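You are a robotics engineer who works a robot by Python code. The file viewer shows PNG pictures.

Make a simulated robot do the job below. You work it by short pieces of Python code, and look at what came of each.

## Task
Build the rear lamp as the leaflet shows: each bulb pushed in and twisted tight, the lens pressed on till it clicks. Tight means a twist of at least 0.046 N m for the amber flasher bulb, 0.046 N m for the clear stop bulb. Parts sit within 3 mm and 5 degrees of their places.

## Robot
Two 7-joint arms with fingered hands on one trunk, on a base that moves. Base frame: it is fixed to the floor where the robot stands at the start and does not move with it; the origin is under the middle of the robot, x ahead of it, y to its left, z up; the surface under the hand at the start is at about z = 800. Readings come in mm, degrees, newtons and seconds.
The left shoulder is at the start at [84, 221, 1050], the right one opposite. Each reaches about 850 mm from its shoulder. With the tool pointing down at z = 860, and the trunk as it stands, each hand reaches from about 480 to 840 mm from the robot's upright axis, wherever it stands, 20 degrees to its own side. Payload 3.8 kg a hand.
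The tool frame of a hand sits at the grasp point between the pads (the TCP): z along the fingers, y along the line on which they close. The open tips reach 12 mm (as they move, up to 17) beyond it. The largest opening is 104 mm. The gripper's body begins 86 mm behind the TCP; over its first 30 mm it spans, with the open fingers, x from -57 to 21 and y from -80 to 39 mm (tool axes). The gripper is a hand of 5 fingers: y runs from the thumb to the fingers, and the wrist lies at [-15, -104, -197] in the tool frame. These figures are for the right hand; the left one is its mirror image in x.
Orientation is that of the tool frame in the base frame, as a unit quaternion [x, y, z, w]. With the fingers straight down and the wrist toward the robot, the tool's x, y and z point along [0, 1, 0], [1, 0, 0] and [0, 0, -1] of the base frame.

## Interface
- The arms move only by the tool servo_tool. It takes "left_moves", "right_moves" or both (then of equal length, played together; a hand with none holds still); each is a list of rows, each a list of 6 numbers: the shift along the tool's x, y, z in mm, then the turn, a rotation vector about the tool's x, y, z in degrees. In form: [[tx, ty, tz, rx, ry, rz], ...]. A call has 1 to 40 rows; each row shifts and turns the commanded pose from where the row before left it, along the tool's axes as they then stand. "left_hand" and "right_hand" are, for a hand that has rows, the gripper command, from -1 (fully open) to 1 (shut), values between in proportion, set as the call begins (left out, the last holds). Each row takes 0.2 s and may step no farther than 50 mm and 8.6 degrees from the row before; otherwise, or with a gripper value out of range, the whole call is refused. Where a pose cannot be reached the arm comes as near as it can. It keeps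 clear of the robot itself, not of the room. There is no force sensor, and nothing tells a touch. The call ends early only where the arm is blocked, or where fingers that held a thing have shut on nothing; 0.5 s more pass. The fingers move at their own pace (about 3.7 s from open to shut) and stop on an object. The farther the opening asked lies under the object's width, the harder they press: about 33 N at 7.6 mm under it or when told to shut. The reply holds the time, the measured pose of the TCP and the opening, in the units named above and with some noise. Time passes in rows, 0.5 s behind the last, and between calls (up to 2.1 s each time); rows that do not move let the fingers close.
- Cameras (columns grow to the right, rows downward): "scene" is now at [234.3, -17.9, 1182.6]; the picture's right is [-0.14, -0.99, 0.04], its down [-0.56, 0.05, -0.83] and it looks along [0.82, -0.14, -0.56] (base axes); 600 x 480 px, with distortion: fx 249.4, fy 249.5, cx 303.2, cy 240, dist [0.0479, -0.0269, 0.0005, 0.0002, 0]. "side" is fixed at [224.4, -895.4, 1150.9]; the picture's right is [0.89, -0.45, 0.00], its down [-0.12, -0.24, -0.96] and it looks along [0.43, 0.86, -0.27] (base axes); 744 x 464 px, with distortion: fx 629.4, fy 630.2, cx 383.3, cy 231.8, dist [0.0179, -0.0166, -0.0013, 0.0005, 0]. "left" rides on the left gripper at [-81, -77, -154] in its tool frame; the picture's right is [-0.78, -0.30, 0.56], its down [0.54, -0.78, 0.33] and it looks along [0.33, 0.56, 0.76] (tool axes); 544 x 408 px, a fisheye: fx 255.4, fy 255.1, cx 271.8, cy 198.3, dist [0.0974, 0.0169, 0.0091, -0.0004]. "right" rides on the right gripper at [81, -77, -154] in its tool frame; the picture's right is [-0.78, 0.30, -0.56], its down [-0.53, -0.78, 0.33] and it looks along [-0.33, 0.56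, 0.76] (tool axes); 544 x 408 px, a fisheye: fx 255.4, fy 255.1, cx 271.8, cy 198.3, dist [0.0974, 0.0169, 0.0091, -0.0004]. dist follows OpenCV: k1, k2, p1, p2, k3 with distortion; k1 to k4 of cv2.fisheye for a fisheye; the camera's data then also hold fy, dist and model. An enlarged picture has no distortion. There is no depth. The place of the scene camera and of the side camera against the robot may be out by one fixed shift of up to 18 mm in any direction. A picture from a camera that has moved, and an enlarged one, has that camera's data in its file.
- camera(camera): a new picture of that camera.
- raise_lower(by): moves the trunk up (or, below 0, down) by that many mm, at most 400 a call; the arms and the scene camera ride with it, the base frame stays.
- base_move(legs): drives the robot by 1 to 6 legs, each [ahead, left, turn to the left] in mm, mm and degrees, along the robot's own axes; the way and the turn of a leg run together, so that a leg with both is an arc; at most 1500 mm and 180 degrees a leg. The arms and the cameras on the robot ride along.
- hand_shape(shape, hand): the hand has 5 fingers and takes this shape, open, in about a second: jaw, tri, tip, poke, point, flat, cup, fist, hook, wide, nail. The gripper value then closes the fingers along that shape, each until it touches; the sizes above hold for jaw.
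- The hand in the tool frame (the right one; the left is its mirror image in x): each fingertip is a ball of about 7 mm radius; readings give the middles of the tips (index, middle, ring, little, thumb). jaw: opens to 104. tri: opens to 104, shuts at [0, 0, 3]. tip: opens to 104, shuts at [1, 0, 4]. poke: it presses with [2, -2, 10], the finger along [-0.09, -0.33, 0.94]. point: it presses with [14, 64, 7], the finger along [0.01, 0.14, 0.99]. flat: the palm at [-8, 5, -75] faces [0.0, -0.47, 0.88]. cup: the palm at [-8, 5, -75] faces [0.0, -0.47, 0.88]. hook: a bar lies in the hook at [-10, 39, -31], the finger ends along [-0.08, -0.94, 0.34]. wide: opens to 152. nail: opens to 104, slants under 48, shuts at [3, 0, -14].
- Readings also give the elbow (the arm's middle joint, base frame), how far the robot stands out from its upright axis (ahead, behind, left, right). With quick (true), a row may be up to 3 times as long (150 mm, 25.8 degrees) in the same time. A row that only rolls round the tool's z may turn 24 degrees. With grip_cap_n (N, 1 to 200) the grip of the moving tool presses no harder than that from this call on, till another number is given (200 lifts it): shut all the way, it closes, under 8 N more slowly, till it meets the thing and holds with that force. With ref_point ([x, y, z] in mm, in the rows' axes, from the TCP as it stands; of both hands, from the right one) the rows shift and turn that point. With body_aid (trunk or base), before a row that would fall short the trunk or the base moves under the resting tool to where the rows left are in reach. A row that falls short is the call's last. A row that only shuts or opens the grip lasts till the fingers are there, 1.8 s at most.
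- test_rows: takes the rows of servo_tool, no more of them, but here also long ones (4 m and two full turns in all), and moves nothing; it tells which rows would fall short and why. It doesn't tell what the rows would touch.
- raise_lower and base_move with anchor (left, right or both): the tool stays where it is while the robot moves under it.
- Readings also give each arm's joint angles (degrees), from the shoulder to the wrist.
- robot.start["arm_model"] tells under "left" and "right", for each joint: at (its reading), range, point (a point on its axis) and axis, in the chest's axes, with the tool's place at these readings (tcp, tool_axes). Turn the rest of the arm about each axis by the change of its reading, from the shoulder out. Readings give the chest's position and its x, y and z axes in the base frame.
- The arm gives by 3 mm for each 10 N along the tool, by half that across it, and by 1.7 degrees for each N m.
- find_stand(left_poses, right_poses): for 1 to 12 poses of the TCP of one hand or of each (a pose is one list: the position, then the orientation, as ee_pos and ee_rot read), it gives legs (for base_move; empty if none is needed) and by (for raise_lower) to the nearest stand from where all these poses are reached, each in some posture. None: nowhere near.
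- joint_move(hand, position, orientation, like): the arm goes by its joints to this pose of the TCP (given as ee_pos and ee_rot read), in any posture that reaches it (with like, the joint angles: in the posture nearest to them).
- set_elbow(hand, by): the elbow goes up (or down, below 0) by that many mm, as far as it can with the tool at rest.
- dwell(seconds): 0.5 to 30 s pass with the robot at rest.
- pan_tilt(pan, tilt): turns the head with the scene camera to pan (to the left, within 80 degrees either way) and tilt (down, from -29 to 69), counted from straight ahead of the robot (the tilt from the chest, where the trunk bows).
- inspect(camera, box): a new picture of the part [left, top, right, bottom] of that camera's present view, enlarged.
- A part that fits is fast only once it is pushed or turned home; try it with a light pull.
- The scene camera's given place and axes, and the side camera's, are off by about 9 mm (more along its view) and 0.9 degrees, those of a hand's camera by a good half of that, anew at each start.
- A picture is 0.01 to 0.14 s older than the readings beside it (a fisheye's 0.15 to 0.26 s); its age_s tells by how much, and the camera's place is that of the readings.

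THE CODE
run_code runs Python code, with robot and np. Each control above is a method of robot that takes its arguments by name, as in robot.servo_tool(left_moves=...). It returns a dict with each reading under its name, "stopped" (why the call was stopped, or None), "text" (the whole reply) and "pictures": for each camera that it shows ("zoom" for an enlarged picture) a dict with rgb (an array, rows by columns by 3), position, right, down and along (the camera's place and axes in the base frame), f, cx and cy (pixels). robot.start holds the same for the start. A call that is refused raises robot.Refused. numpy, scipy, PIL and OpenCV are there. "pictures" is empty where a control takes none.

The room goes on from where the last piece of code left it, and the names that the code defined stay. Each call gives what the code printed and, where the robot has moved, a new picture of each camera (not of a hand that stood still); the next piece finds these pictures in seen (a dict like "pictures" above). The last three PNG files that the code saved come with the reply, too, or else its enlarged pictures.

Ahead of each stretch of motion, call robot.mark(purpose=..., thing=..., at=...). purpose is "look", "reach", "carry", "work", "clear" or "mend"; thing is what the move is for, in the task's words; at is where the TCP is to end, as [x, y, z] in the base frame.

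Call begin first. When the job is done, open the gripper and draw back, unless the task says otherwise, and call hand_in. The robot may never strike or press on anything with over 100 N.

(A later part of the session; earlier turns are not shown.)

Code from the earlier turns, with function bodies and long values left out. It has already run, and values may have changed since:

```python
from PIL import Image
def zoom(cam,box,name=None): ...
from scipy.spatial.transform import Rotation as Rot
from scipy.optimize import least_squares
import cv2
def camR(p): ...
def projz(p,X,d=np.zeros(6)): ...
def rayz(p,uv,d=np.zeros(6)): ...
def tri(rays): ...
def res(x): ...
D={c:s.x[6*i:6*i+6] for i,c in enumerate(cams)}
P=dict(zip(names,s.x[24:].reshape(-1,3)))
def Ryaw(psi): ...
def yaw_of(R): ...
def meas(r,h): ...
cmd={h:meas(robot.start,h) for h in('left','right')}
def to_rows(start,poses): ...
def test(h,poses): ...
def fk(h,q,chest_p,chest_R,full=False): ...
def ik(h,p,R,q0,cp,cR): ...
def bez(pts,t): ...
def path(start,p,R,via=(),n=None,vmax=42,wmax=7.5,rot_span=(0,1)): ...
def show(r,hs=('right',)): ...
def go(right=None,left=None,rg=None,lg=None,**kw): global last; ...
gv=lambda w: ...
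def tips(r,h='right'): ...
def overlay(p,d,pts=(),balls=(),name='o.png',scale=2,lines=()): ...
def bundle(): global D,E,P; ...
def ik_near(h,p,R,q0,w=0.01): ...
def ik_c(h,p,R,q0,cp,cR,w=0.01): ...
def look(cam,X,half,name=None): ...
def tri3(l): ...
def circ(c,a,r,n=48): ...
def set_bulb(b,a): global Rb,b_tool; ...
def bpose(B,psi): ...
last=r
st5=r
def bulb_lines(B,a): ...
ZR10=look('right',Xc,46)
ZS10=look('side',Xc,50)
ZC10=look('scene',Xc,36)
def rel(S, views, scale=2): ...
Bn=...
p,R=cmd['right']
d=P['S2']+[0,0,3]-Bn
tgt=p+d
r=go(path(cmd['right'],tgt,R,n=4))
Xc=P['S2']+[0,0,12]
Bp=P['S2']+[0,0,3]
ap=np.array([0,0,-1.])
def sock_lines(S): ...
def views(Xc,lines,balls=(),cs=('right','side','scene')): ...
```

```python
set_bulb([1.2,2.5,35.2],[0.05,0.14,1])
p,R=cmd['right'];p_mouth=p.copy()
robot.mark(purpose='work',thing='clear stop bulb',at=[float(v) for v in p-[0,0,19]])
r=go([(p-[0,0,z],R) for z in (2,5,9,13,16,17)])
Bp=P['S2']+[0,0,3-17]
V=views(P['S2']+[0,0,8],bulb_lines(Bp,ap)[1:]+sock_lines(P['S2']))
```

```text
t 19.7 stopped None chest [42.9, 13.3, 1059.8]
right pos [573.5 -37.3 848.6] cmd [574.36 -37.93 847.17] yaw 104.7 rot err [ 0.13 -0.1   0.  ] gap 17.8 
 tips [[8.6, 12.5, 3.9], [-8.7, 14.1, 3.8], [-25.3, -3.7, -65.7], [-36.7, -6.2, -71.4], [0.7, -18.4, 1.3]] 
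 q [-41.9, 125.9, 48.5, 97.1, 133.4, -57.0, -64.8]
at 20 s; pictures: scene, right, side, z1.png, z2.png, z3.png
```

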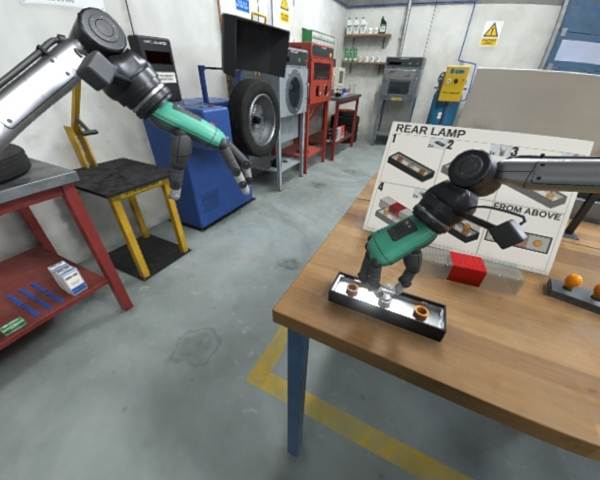

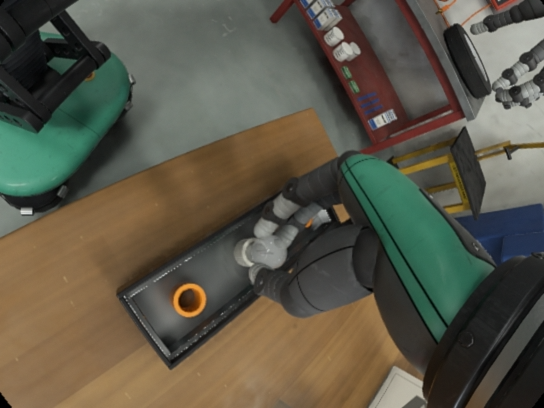

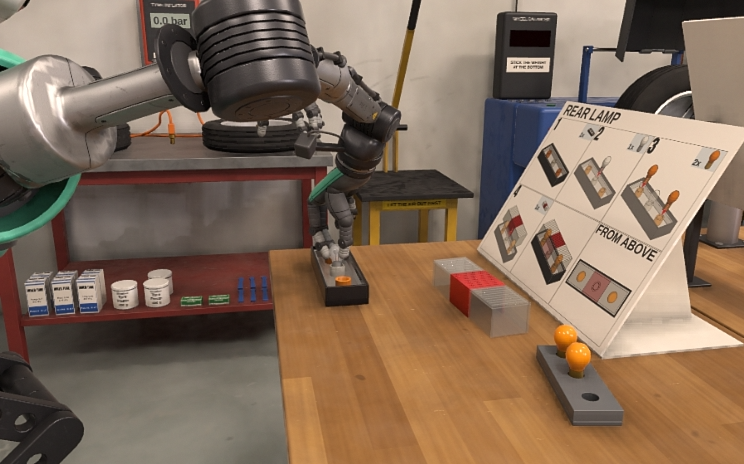

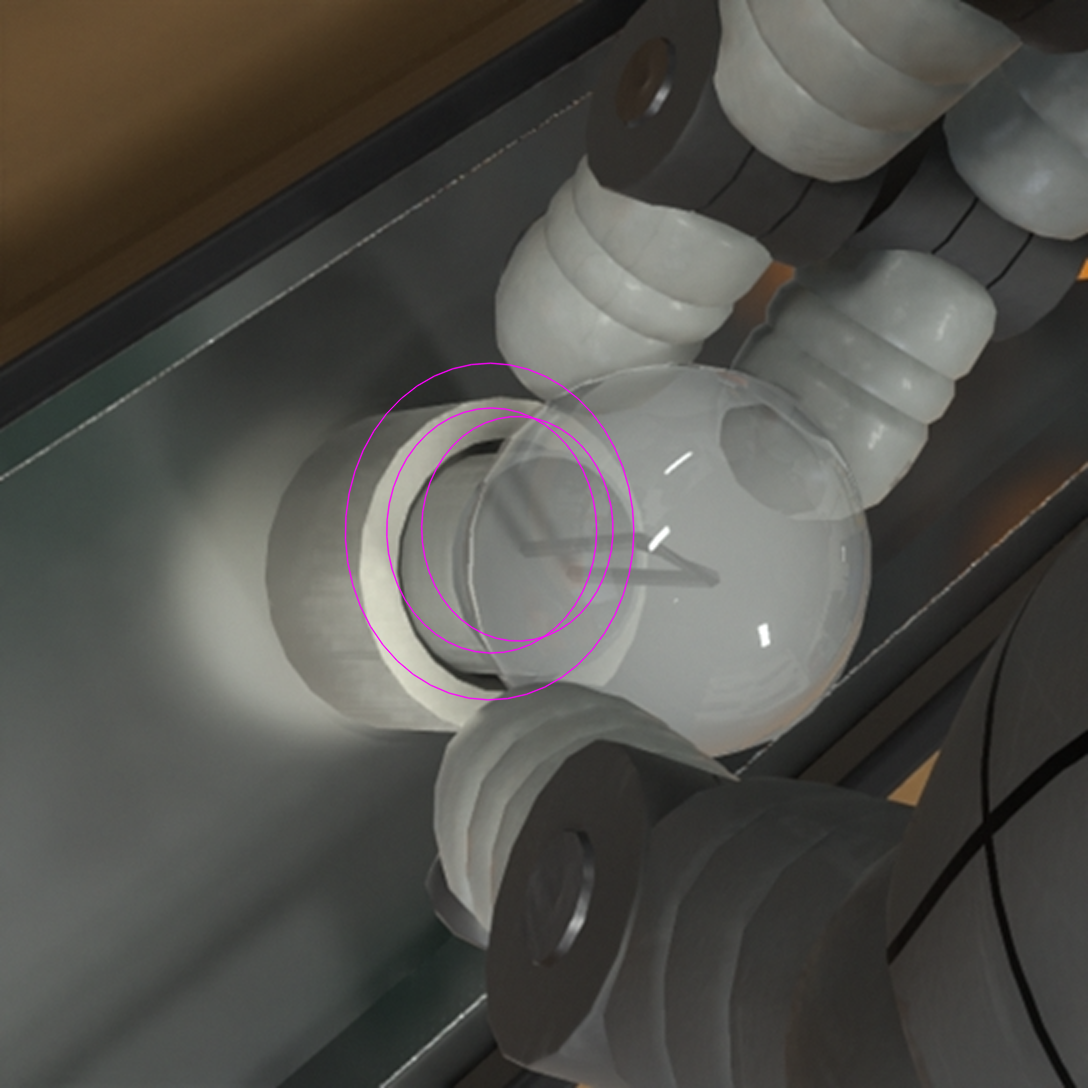

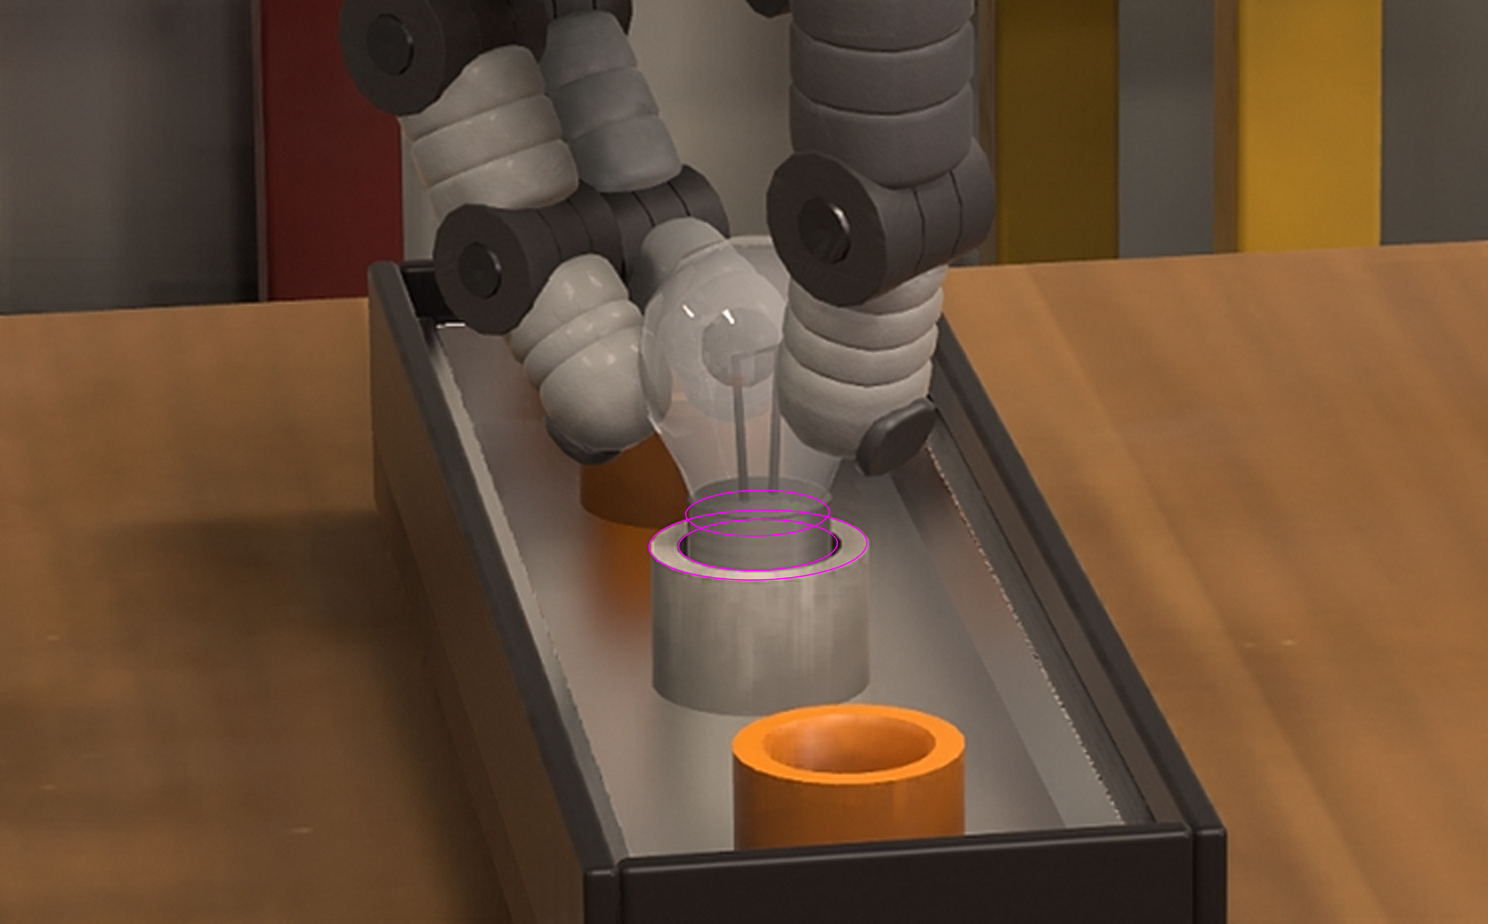

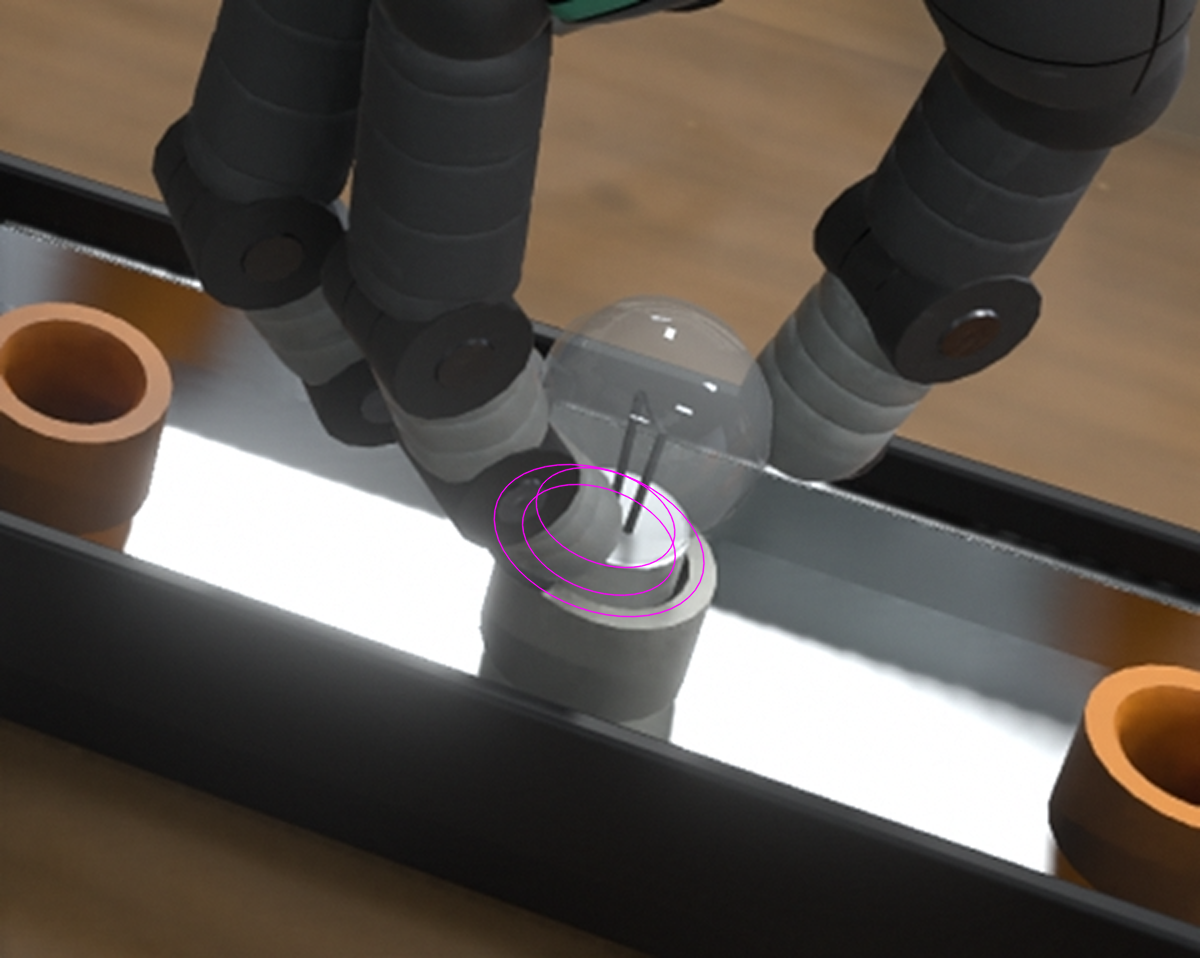

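```python
SB=[295,222,385,312]
def side_fixed(name=None): return zoom('side',[275,226,399,304],name)
def pair(a,b,name,crop=None,scale=2):
    A,B=a['rgb'],b['rgb']
    if crop: A=A[crop[1]:crop[3],crop[0]:crop[2]];B=B[crop[1]:crop[3],crop[0]:crop[2]]
    Image.fromarray(cv2.resize(np.hstack([A,B]),None,fx=scale,fy=scale,interpolation=cv2.INTER_CUBIC)).save(name)
def shift(a,b,box,m=25):
    g=lambda z:cv2.GaussianBlur(cv2.cvtColor(z['rgb'],cv2.COLOR_RGB2GRAY).astype(np.float32),(0,0),1)
    A,B=g(a),g(b);x0,y0,x1,y1=box;X0,Y0=max(0,x0-m),max(0,y0-m)
    c=cv2.matchTemplate(B[Y0:y1+m,X0:x1+m],A[y0:y1,x0:x1],cv2.TM_CCOEFF_NORMED);j,i=np.unravel_index(c.argmax(),c.shape)
    sp=lambda l,m_,r_:0.5*(l-r_)/(l-2*m_+r_)
    dx=sp(*c[j,i-1:i+2]) if 0<i<c.shape[1]-1 else 0;dy=sp(*c[j-1:j+2,i]) if 0<j<c.shape[0]-1 else 0
    return np.array([i+dx+X0-x0,j+dy+Y0-y0,c.max()])
Sa=side_fixed();Ha=zoom('right',[215,205,307,297])
p,R=cmd['right']
r=go([(p-[0,0,z],R) for z in (0.8,1.5)])
Sb=side_fixed('z1.png');Hb=zoom('right',[215,205,307,297])
pair(Sa,Sb,'z2.png',(250,60,500,380),3);pair(Ha,Hb,'z3.png',None,1.4)
print('px per mm',projz(Sb,P['S2']+[0,0,1],D['side'])-projz(Sb,P['S2'],D['side']),projz(Sb,P['S2'],D['side']))
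```

```text
t 20.2 stopped None chest [42.5, 13.3, 1059.9]
right pos [573.6 -37.3 848.3] cmd [574.36 -37.93 845.67] yaw 104.7 rot err [ 0.13 -0.1   0.  ] gap 17.9 
 tips [[8.6, 12.5, 3.9], [-9.0, 13.4, 3.2], [-25.3, -3.7, -65.7], [-36.7, -6.2, -71.4], [0.7, -18.4, 1.3]] 
 q [-42.0, 125.9, 48.5, 97.1, 133.4, -57.0, -64.9]
px per mm [-0.06 -3.65] [371.39 231.31]
at 20 s; pictures: scene, side, z1.png, z2.png, z3.png
```

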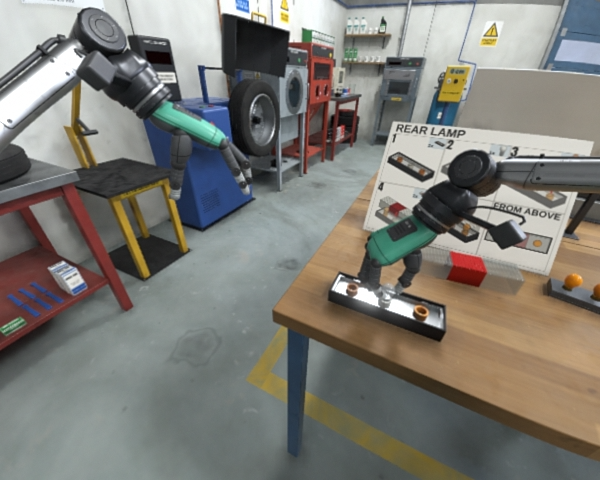

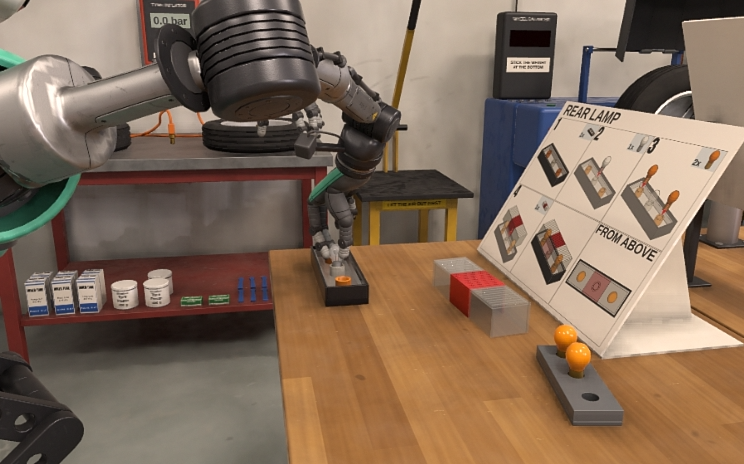

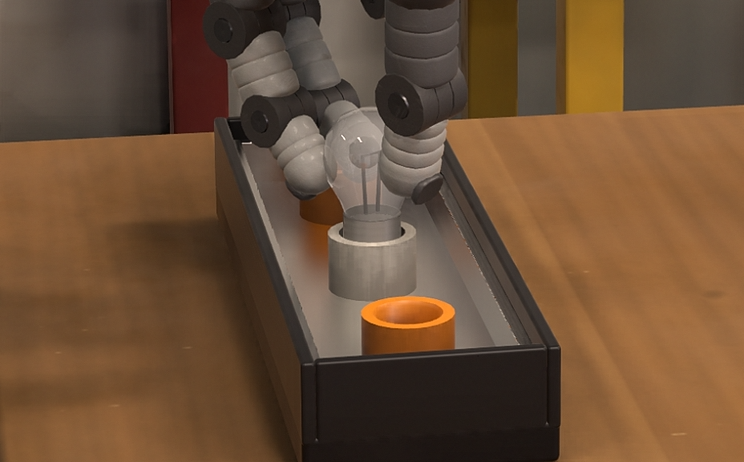

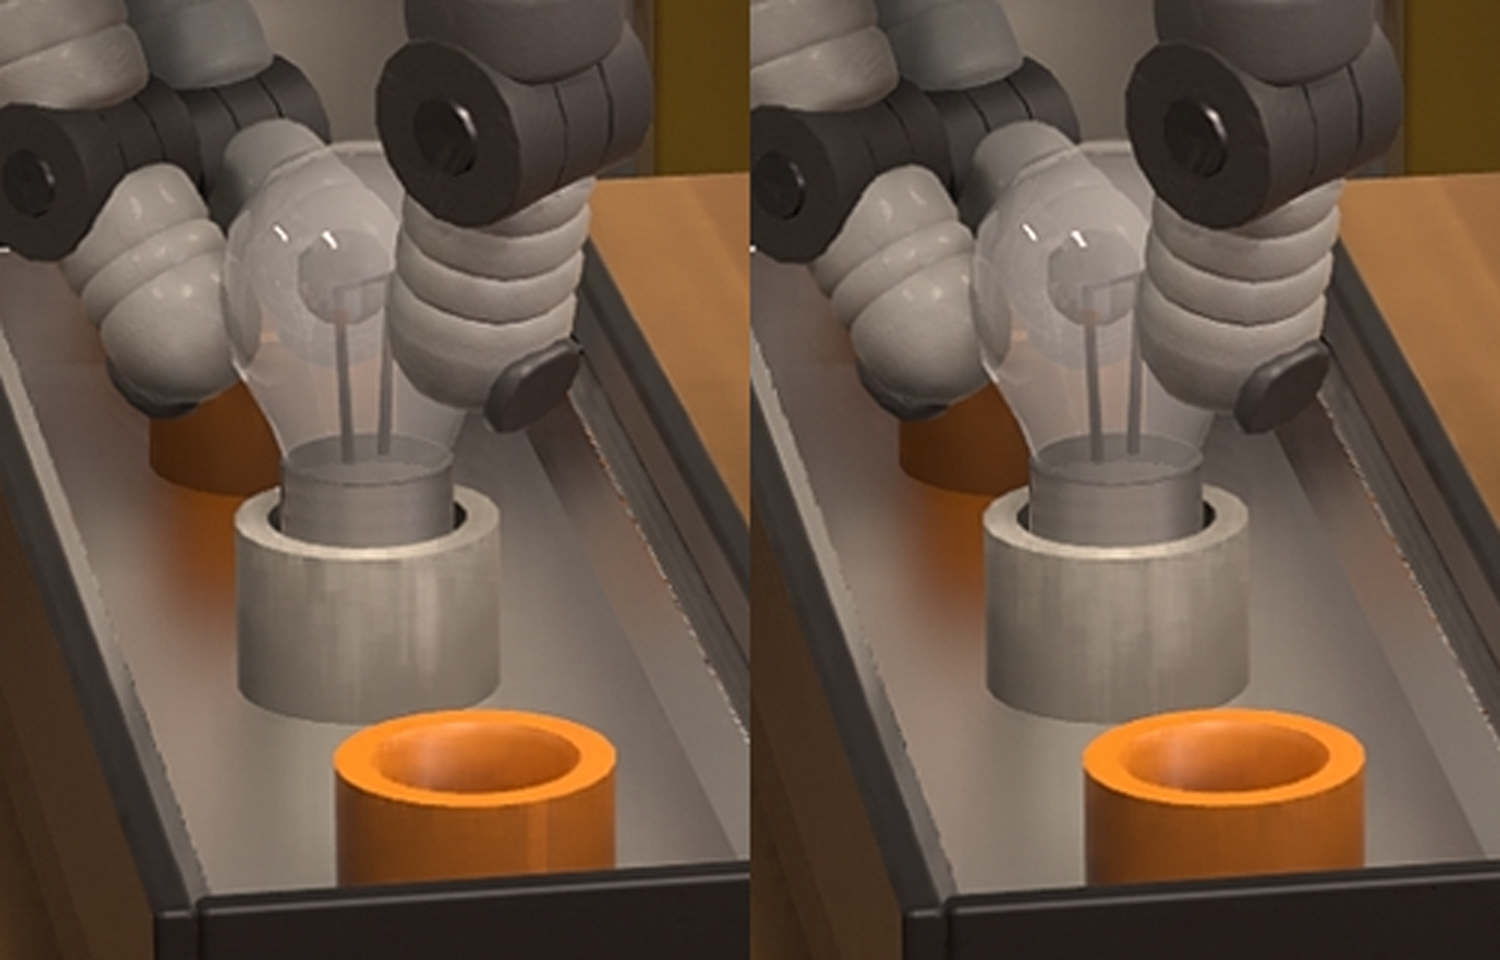

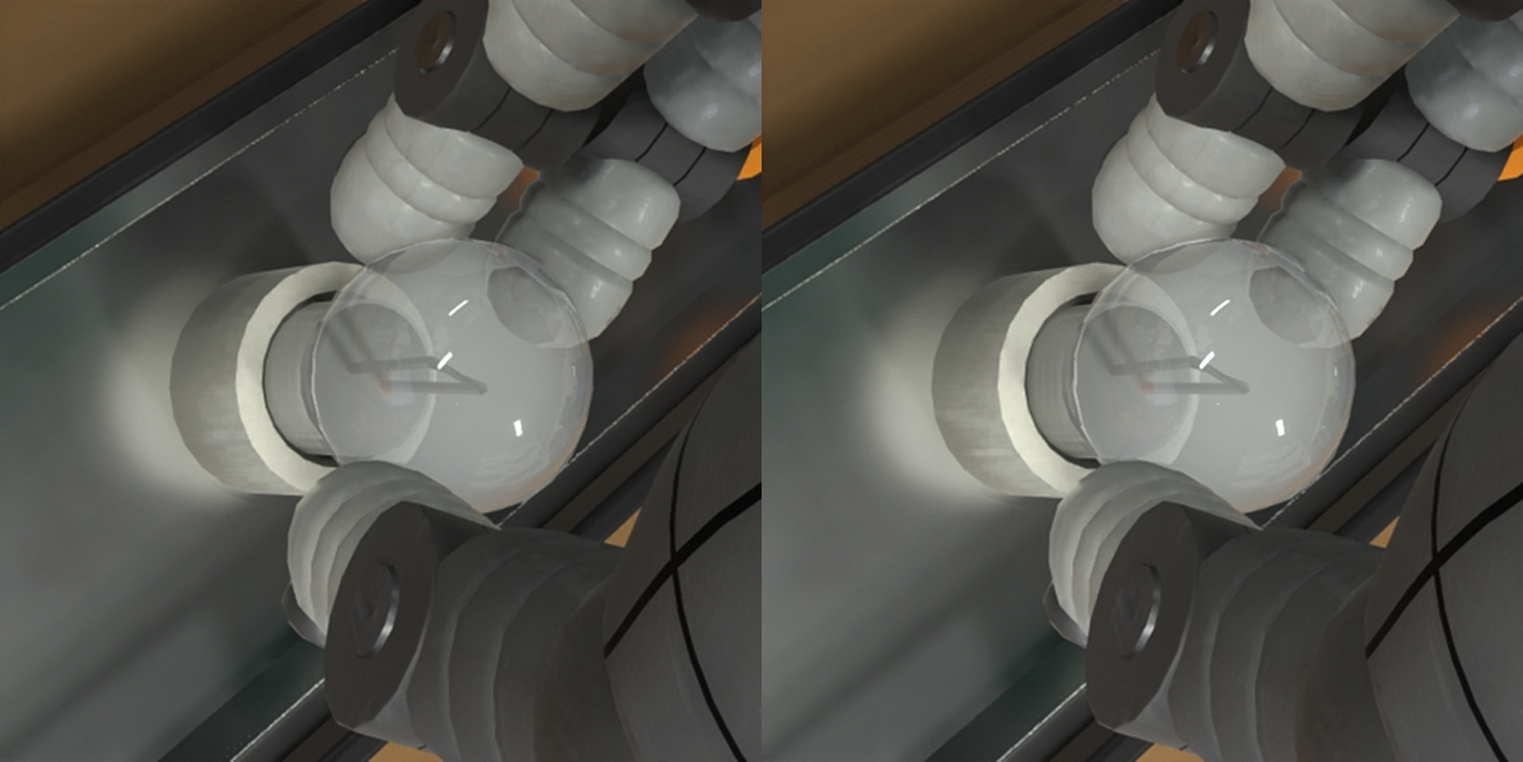

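```python
def twist(deg,dz=0,step=6):
    p,R=cmd['right'];B=p+R@b_tool;n=int(np.ceil(abs(deg)/step));out=[]
    for i in range(1,n+1):
        Q=Rot.from_euler('z',-deg*i/n,degrees=True).as_matrix();out.append((B+Q@(p-B)+[0,0,dz*i/n],Q@R))
    return out
print(test('right',twist(150,step=7.5)).split('\n')[0])
robot.mark(purpose='work',thing='clear stop bulb',at=[float(v) for v in cmd['right'][0]])
r=go(twist(42))
Sc=side_fixed('z1.png');Hc=zoom('right',[215,205,307,297])
pair(Sb,Sc,'z2.png',(250,60,500,380),3);pair(Hb,Hc,'z3.png',None,1.4)
print('housing end shift',shift(Sb,Sc,(290,330,570,430)))
```

```text
every row is in reach
t 22.0 stopped None chest [42.8, 13.7, 1059.7]
right pos [575.  -38.8 847.4] cmd [575.97 -37.77 845.67] yaw 62.3 rot err [-0.13  0.09  0.35] gap 18.5 
 tips [[8.6, 12.5, 3.9], [-9.0, 13.4, 3.2], [-25.3, -3.7, -65.7], [-36.7, -6.2, -71.4], [0.7, -18.4, 1.3]] 
 q [-25.3, 128.0, 30.5, 110.6, 113.8, -36.8, -7.8]
housing end shift [1.83 0.95 1.  ]
at 22 s; pictures: scene, right, side, z1.png, z2.png, z3.png
```

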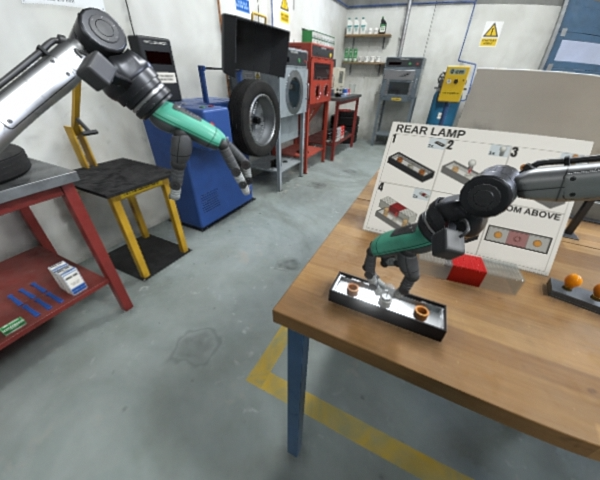

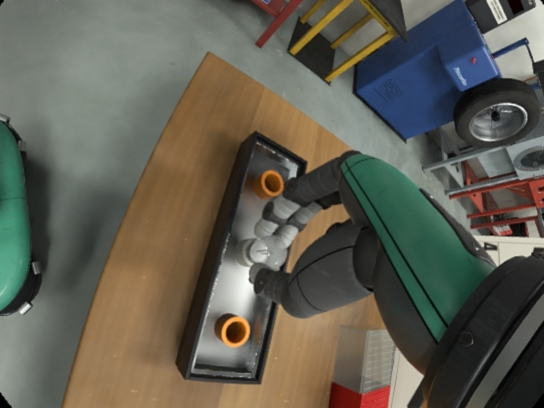

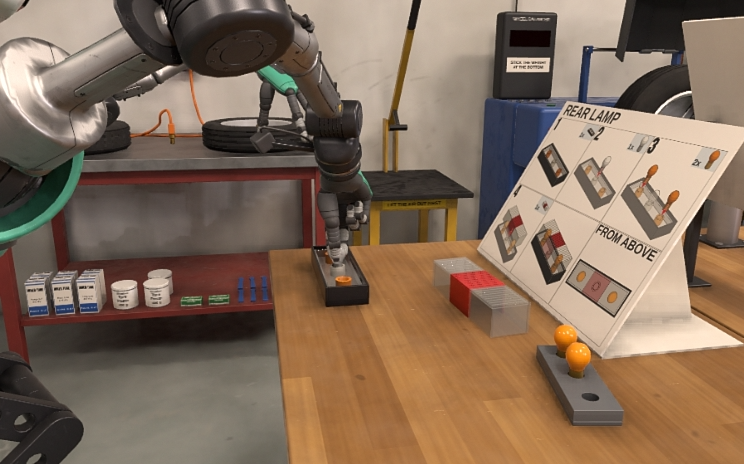

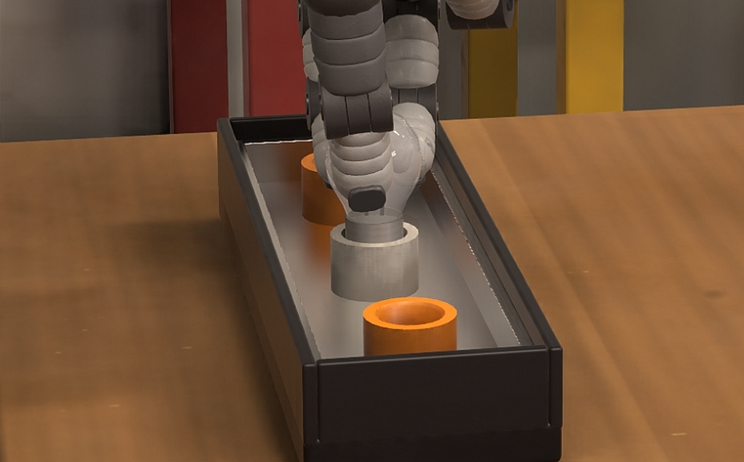

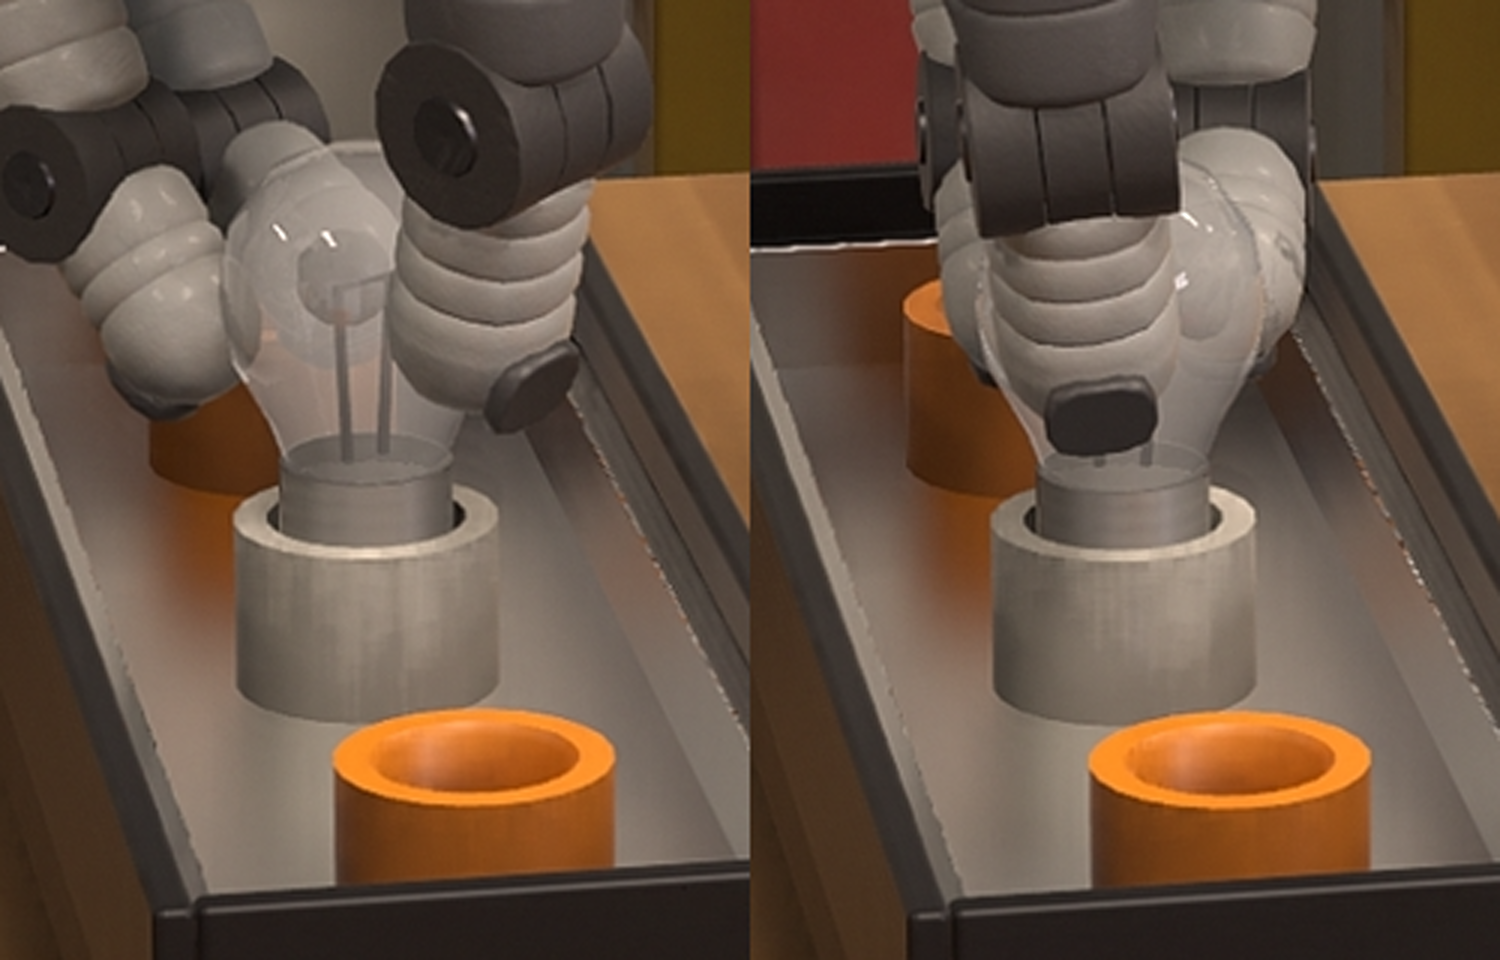

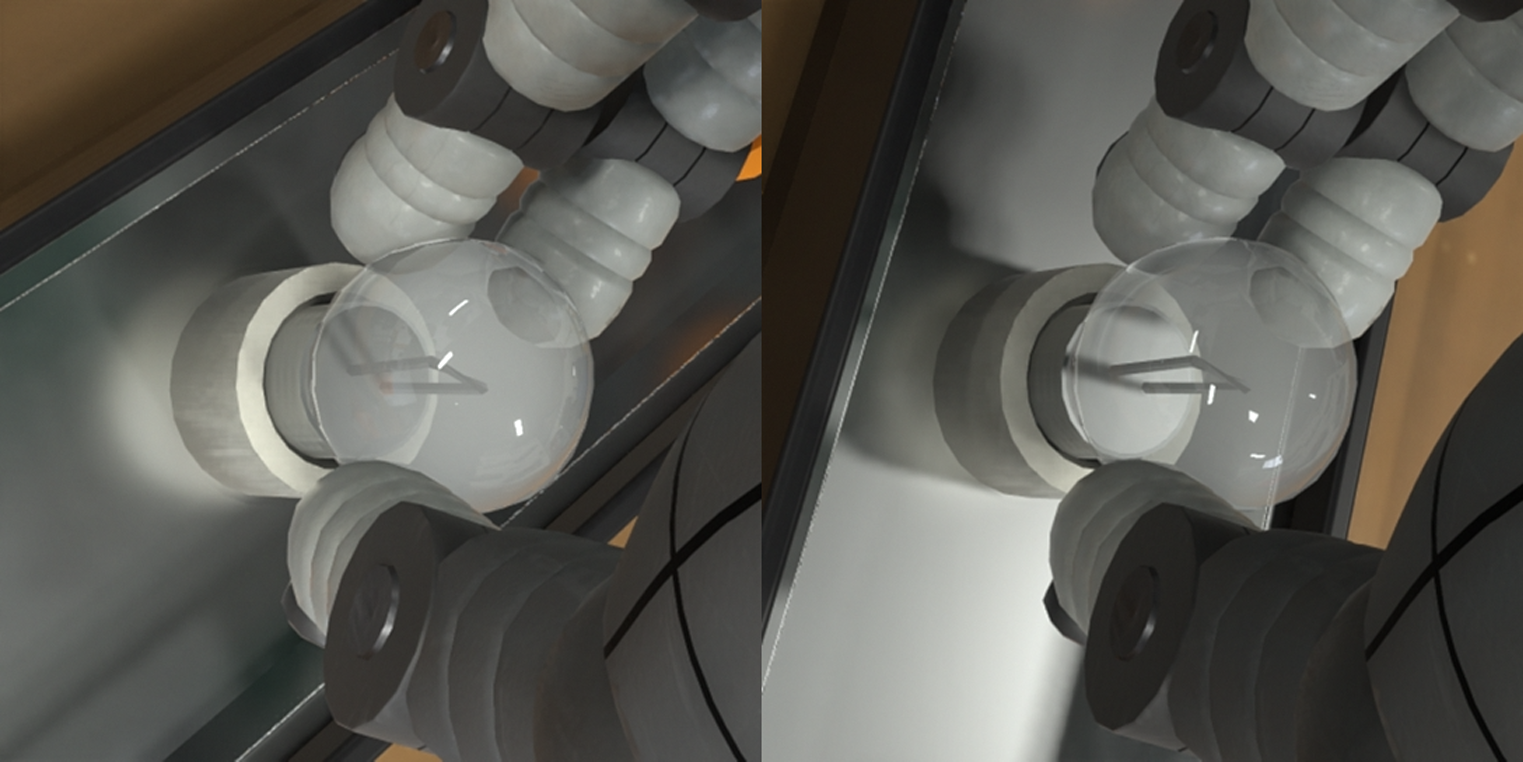

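```python
r=go(twist(36,dz=-0.4))
Sd=side_fixed('z1.png');Hd=zoom('right',[215,205,307,297])
pair(Sc,Sd,'z2.png',(250,60,500,380),3);pair(Hc,Hd,'z3.png',None,1.4)
print('housing end shift',shift(Sc,Sd,(290,330,570,430)),'socket',shift(Sc,Sd,(325,245,425,295)))
```

```text
t 23.7 stopped None chest [44.5, 13.9, 1058.8]
right pos [575.5 -38.5 847. ] cmd [577.13 -38.53 845.27] yaw 26.8 rot err [-0.07  0.33 -0.15] gap 18.5 
 tips [[8.6, 12.5, 3.9], [-9.0, 13.4, 3.2], [-25.3, -3.7, -65.7], [-36.7, -6.2, -71.4], [0.7, -18.4, 1.3]] 
 q [-22.3, 133.1, 29.2, 117.0, 86.6, -42.5, 53.3]
housing end shift [-1.54  0.13  0.99] socket [-1.17  0.8   0.97]
at 24 s; pictures: scene, right, side, z1.png, z2.png, z3.png
```

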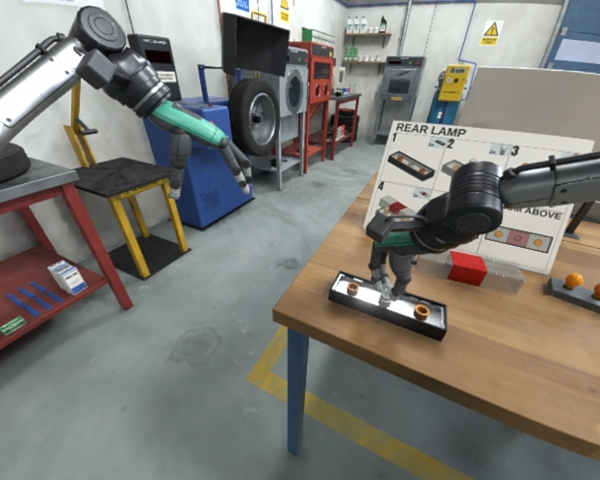

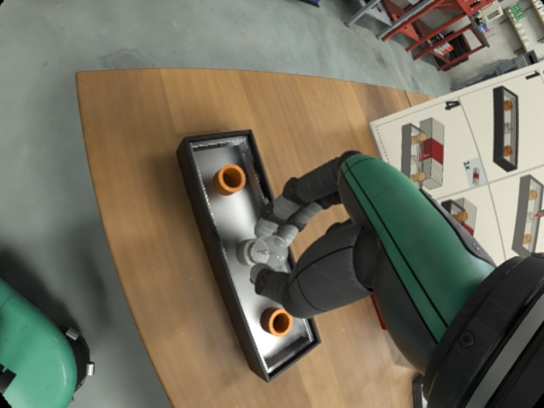

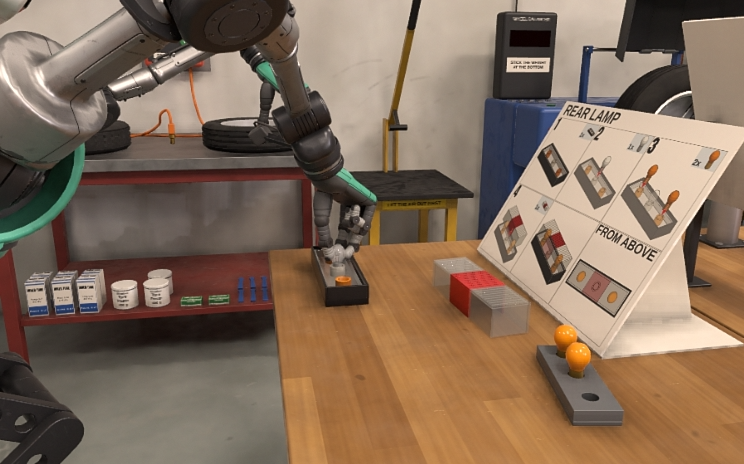

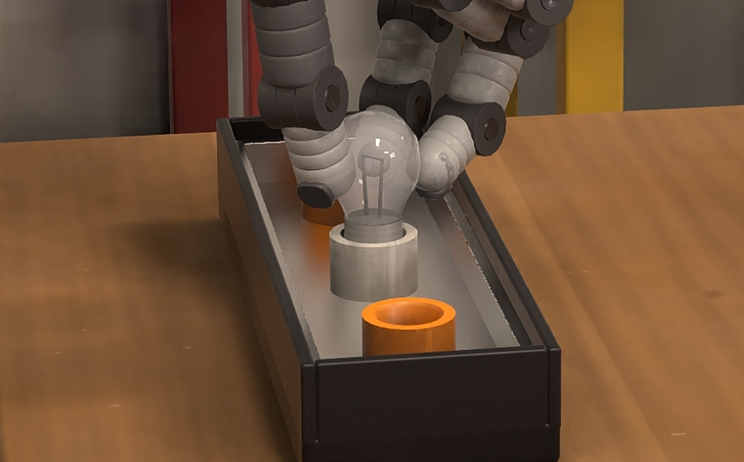

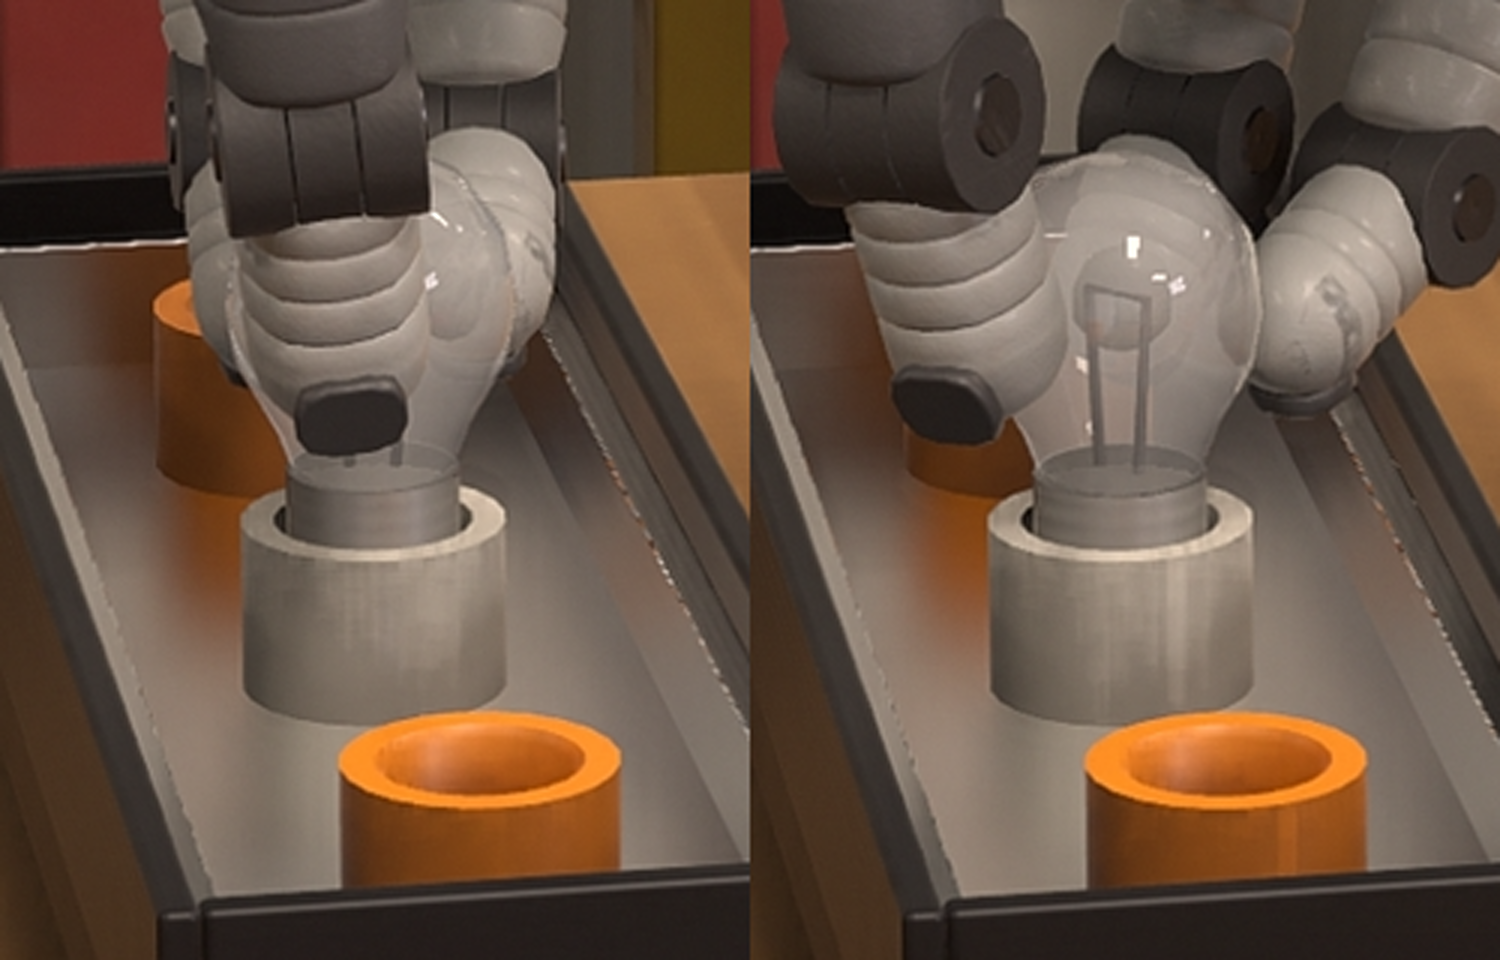

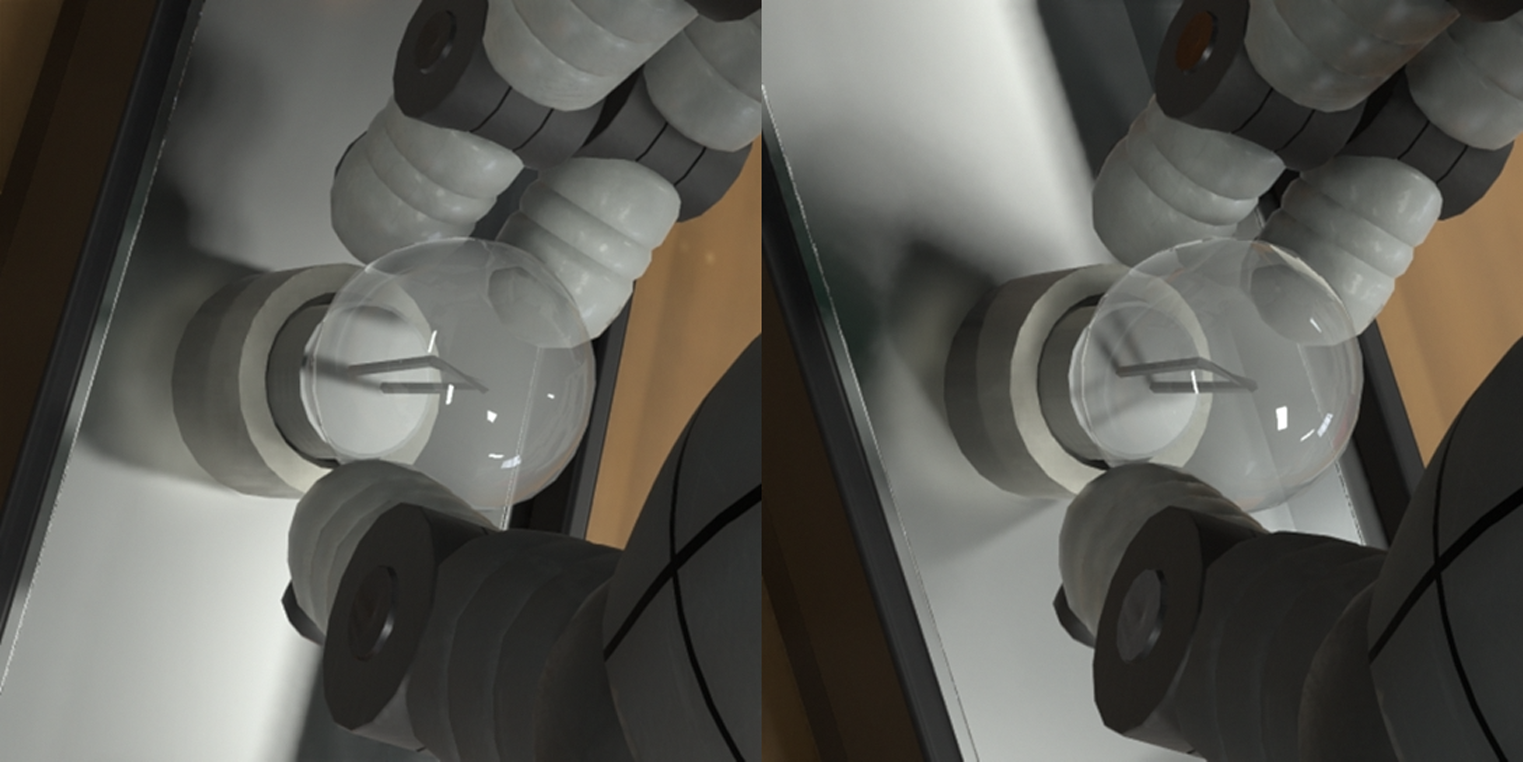

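```python
r=go(twist(18,dz=-0.2,step=4.5))
Se=side_fixed('z1.png');He=zoom('right',[215,205,307,297])
pair(Sd,Se,'z2.png',(250,60,500,380),3);pair(Hd,He,'z3.png',None,1.4)
print('housing end shift',shift(Sd,Se,(290,330,570,430)),'socket',shift(Sd,Se,(325,245,425,295)))
```

```text
t 24.8 stopped None chest [43.4, 14.3, 1061.0]
right pos [574.8 -39.8 848.8] cmd [577.48 -39.14 845.07] yaw 8.5 rot err [-0.14  0.37  0.14] gap 16.8 
 tips [[8.6, 12.5, 3.9], [-10.0, 14.3, 3.8], [-25.3, -3.7, -65.7], [-36.7, -6.2, -71.4], [-1.4, -19.0, 2.4]] 
 q [-26.2, 134.2, 34.3, 117.3, 80.6, -53.5, 75.8]
housing end shift [0.42 0.27 1.  ] socket [1.21 0.21 0.98]
at 25 s; pictures: scene, right, side, z1.png, z2.png, z3.png
```

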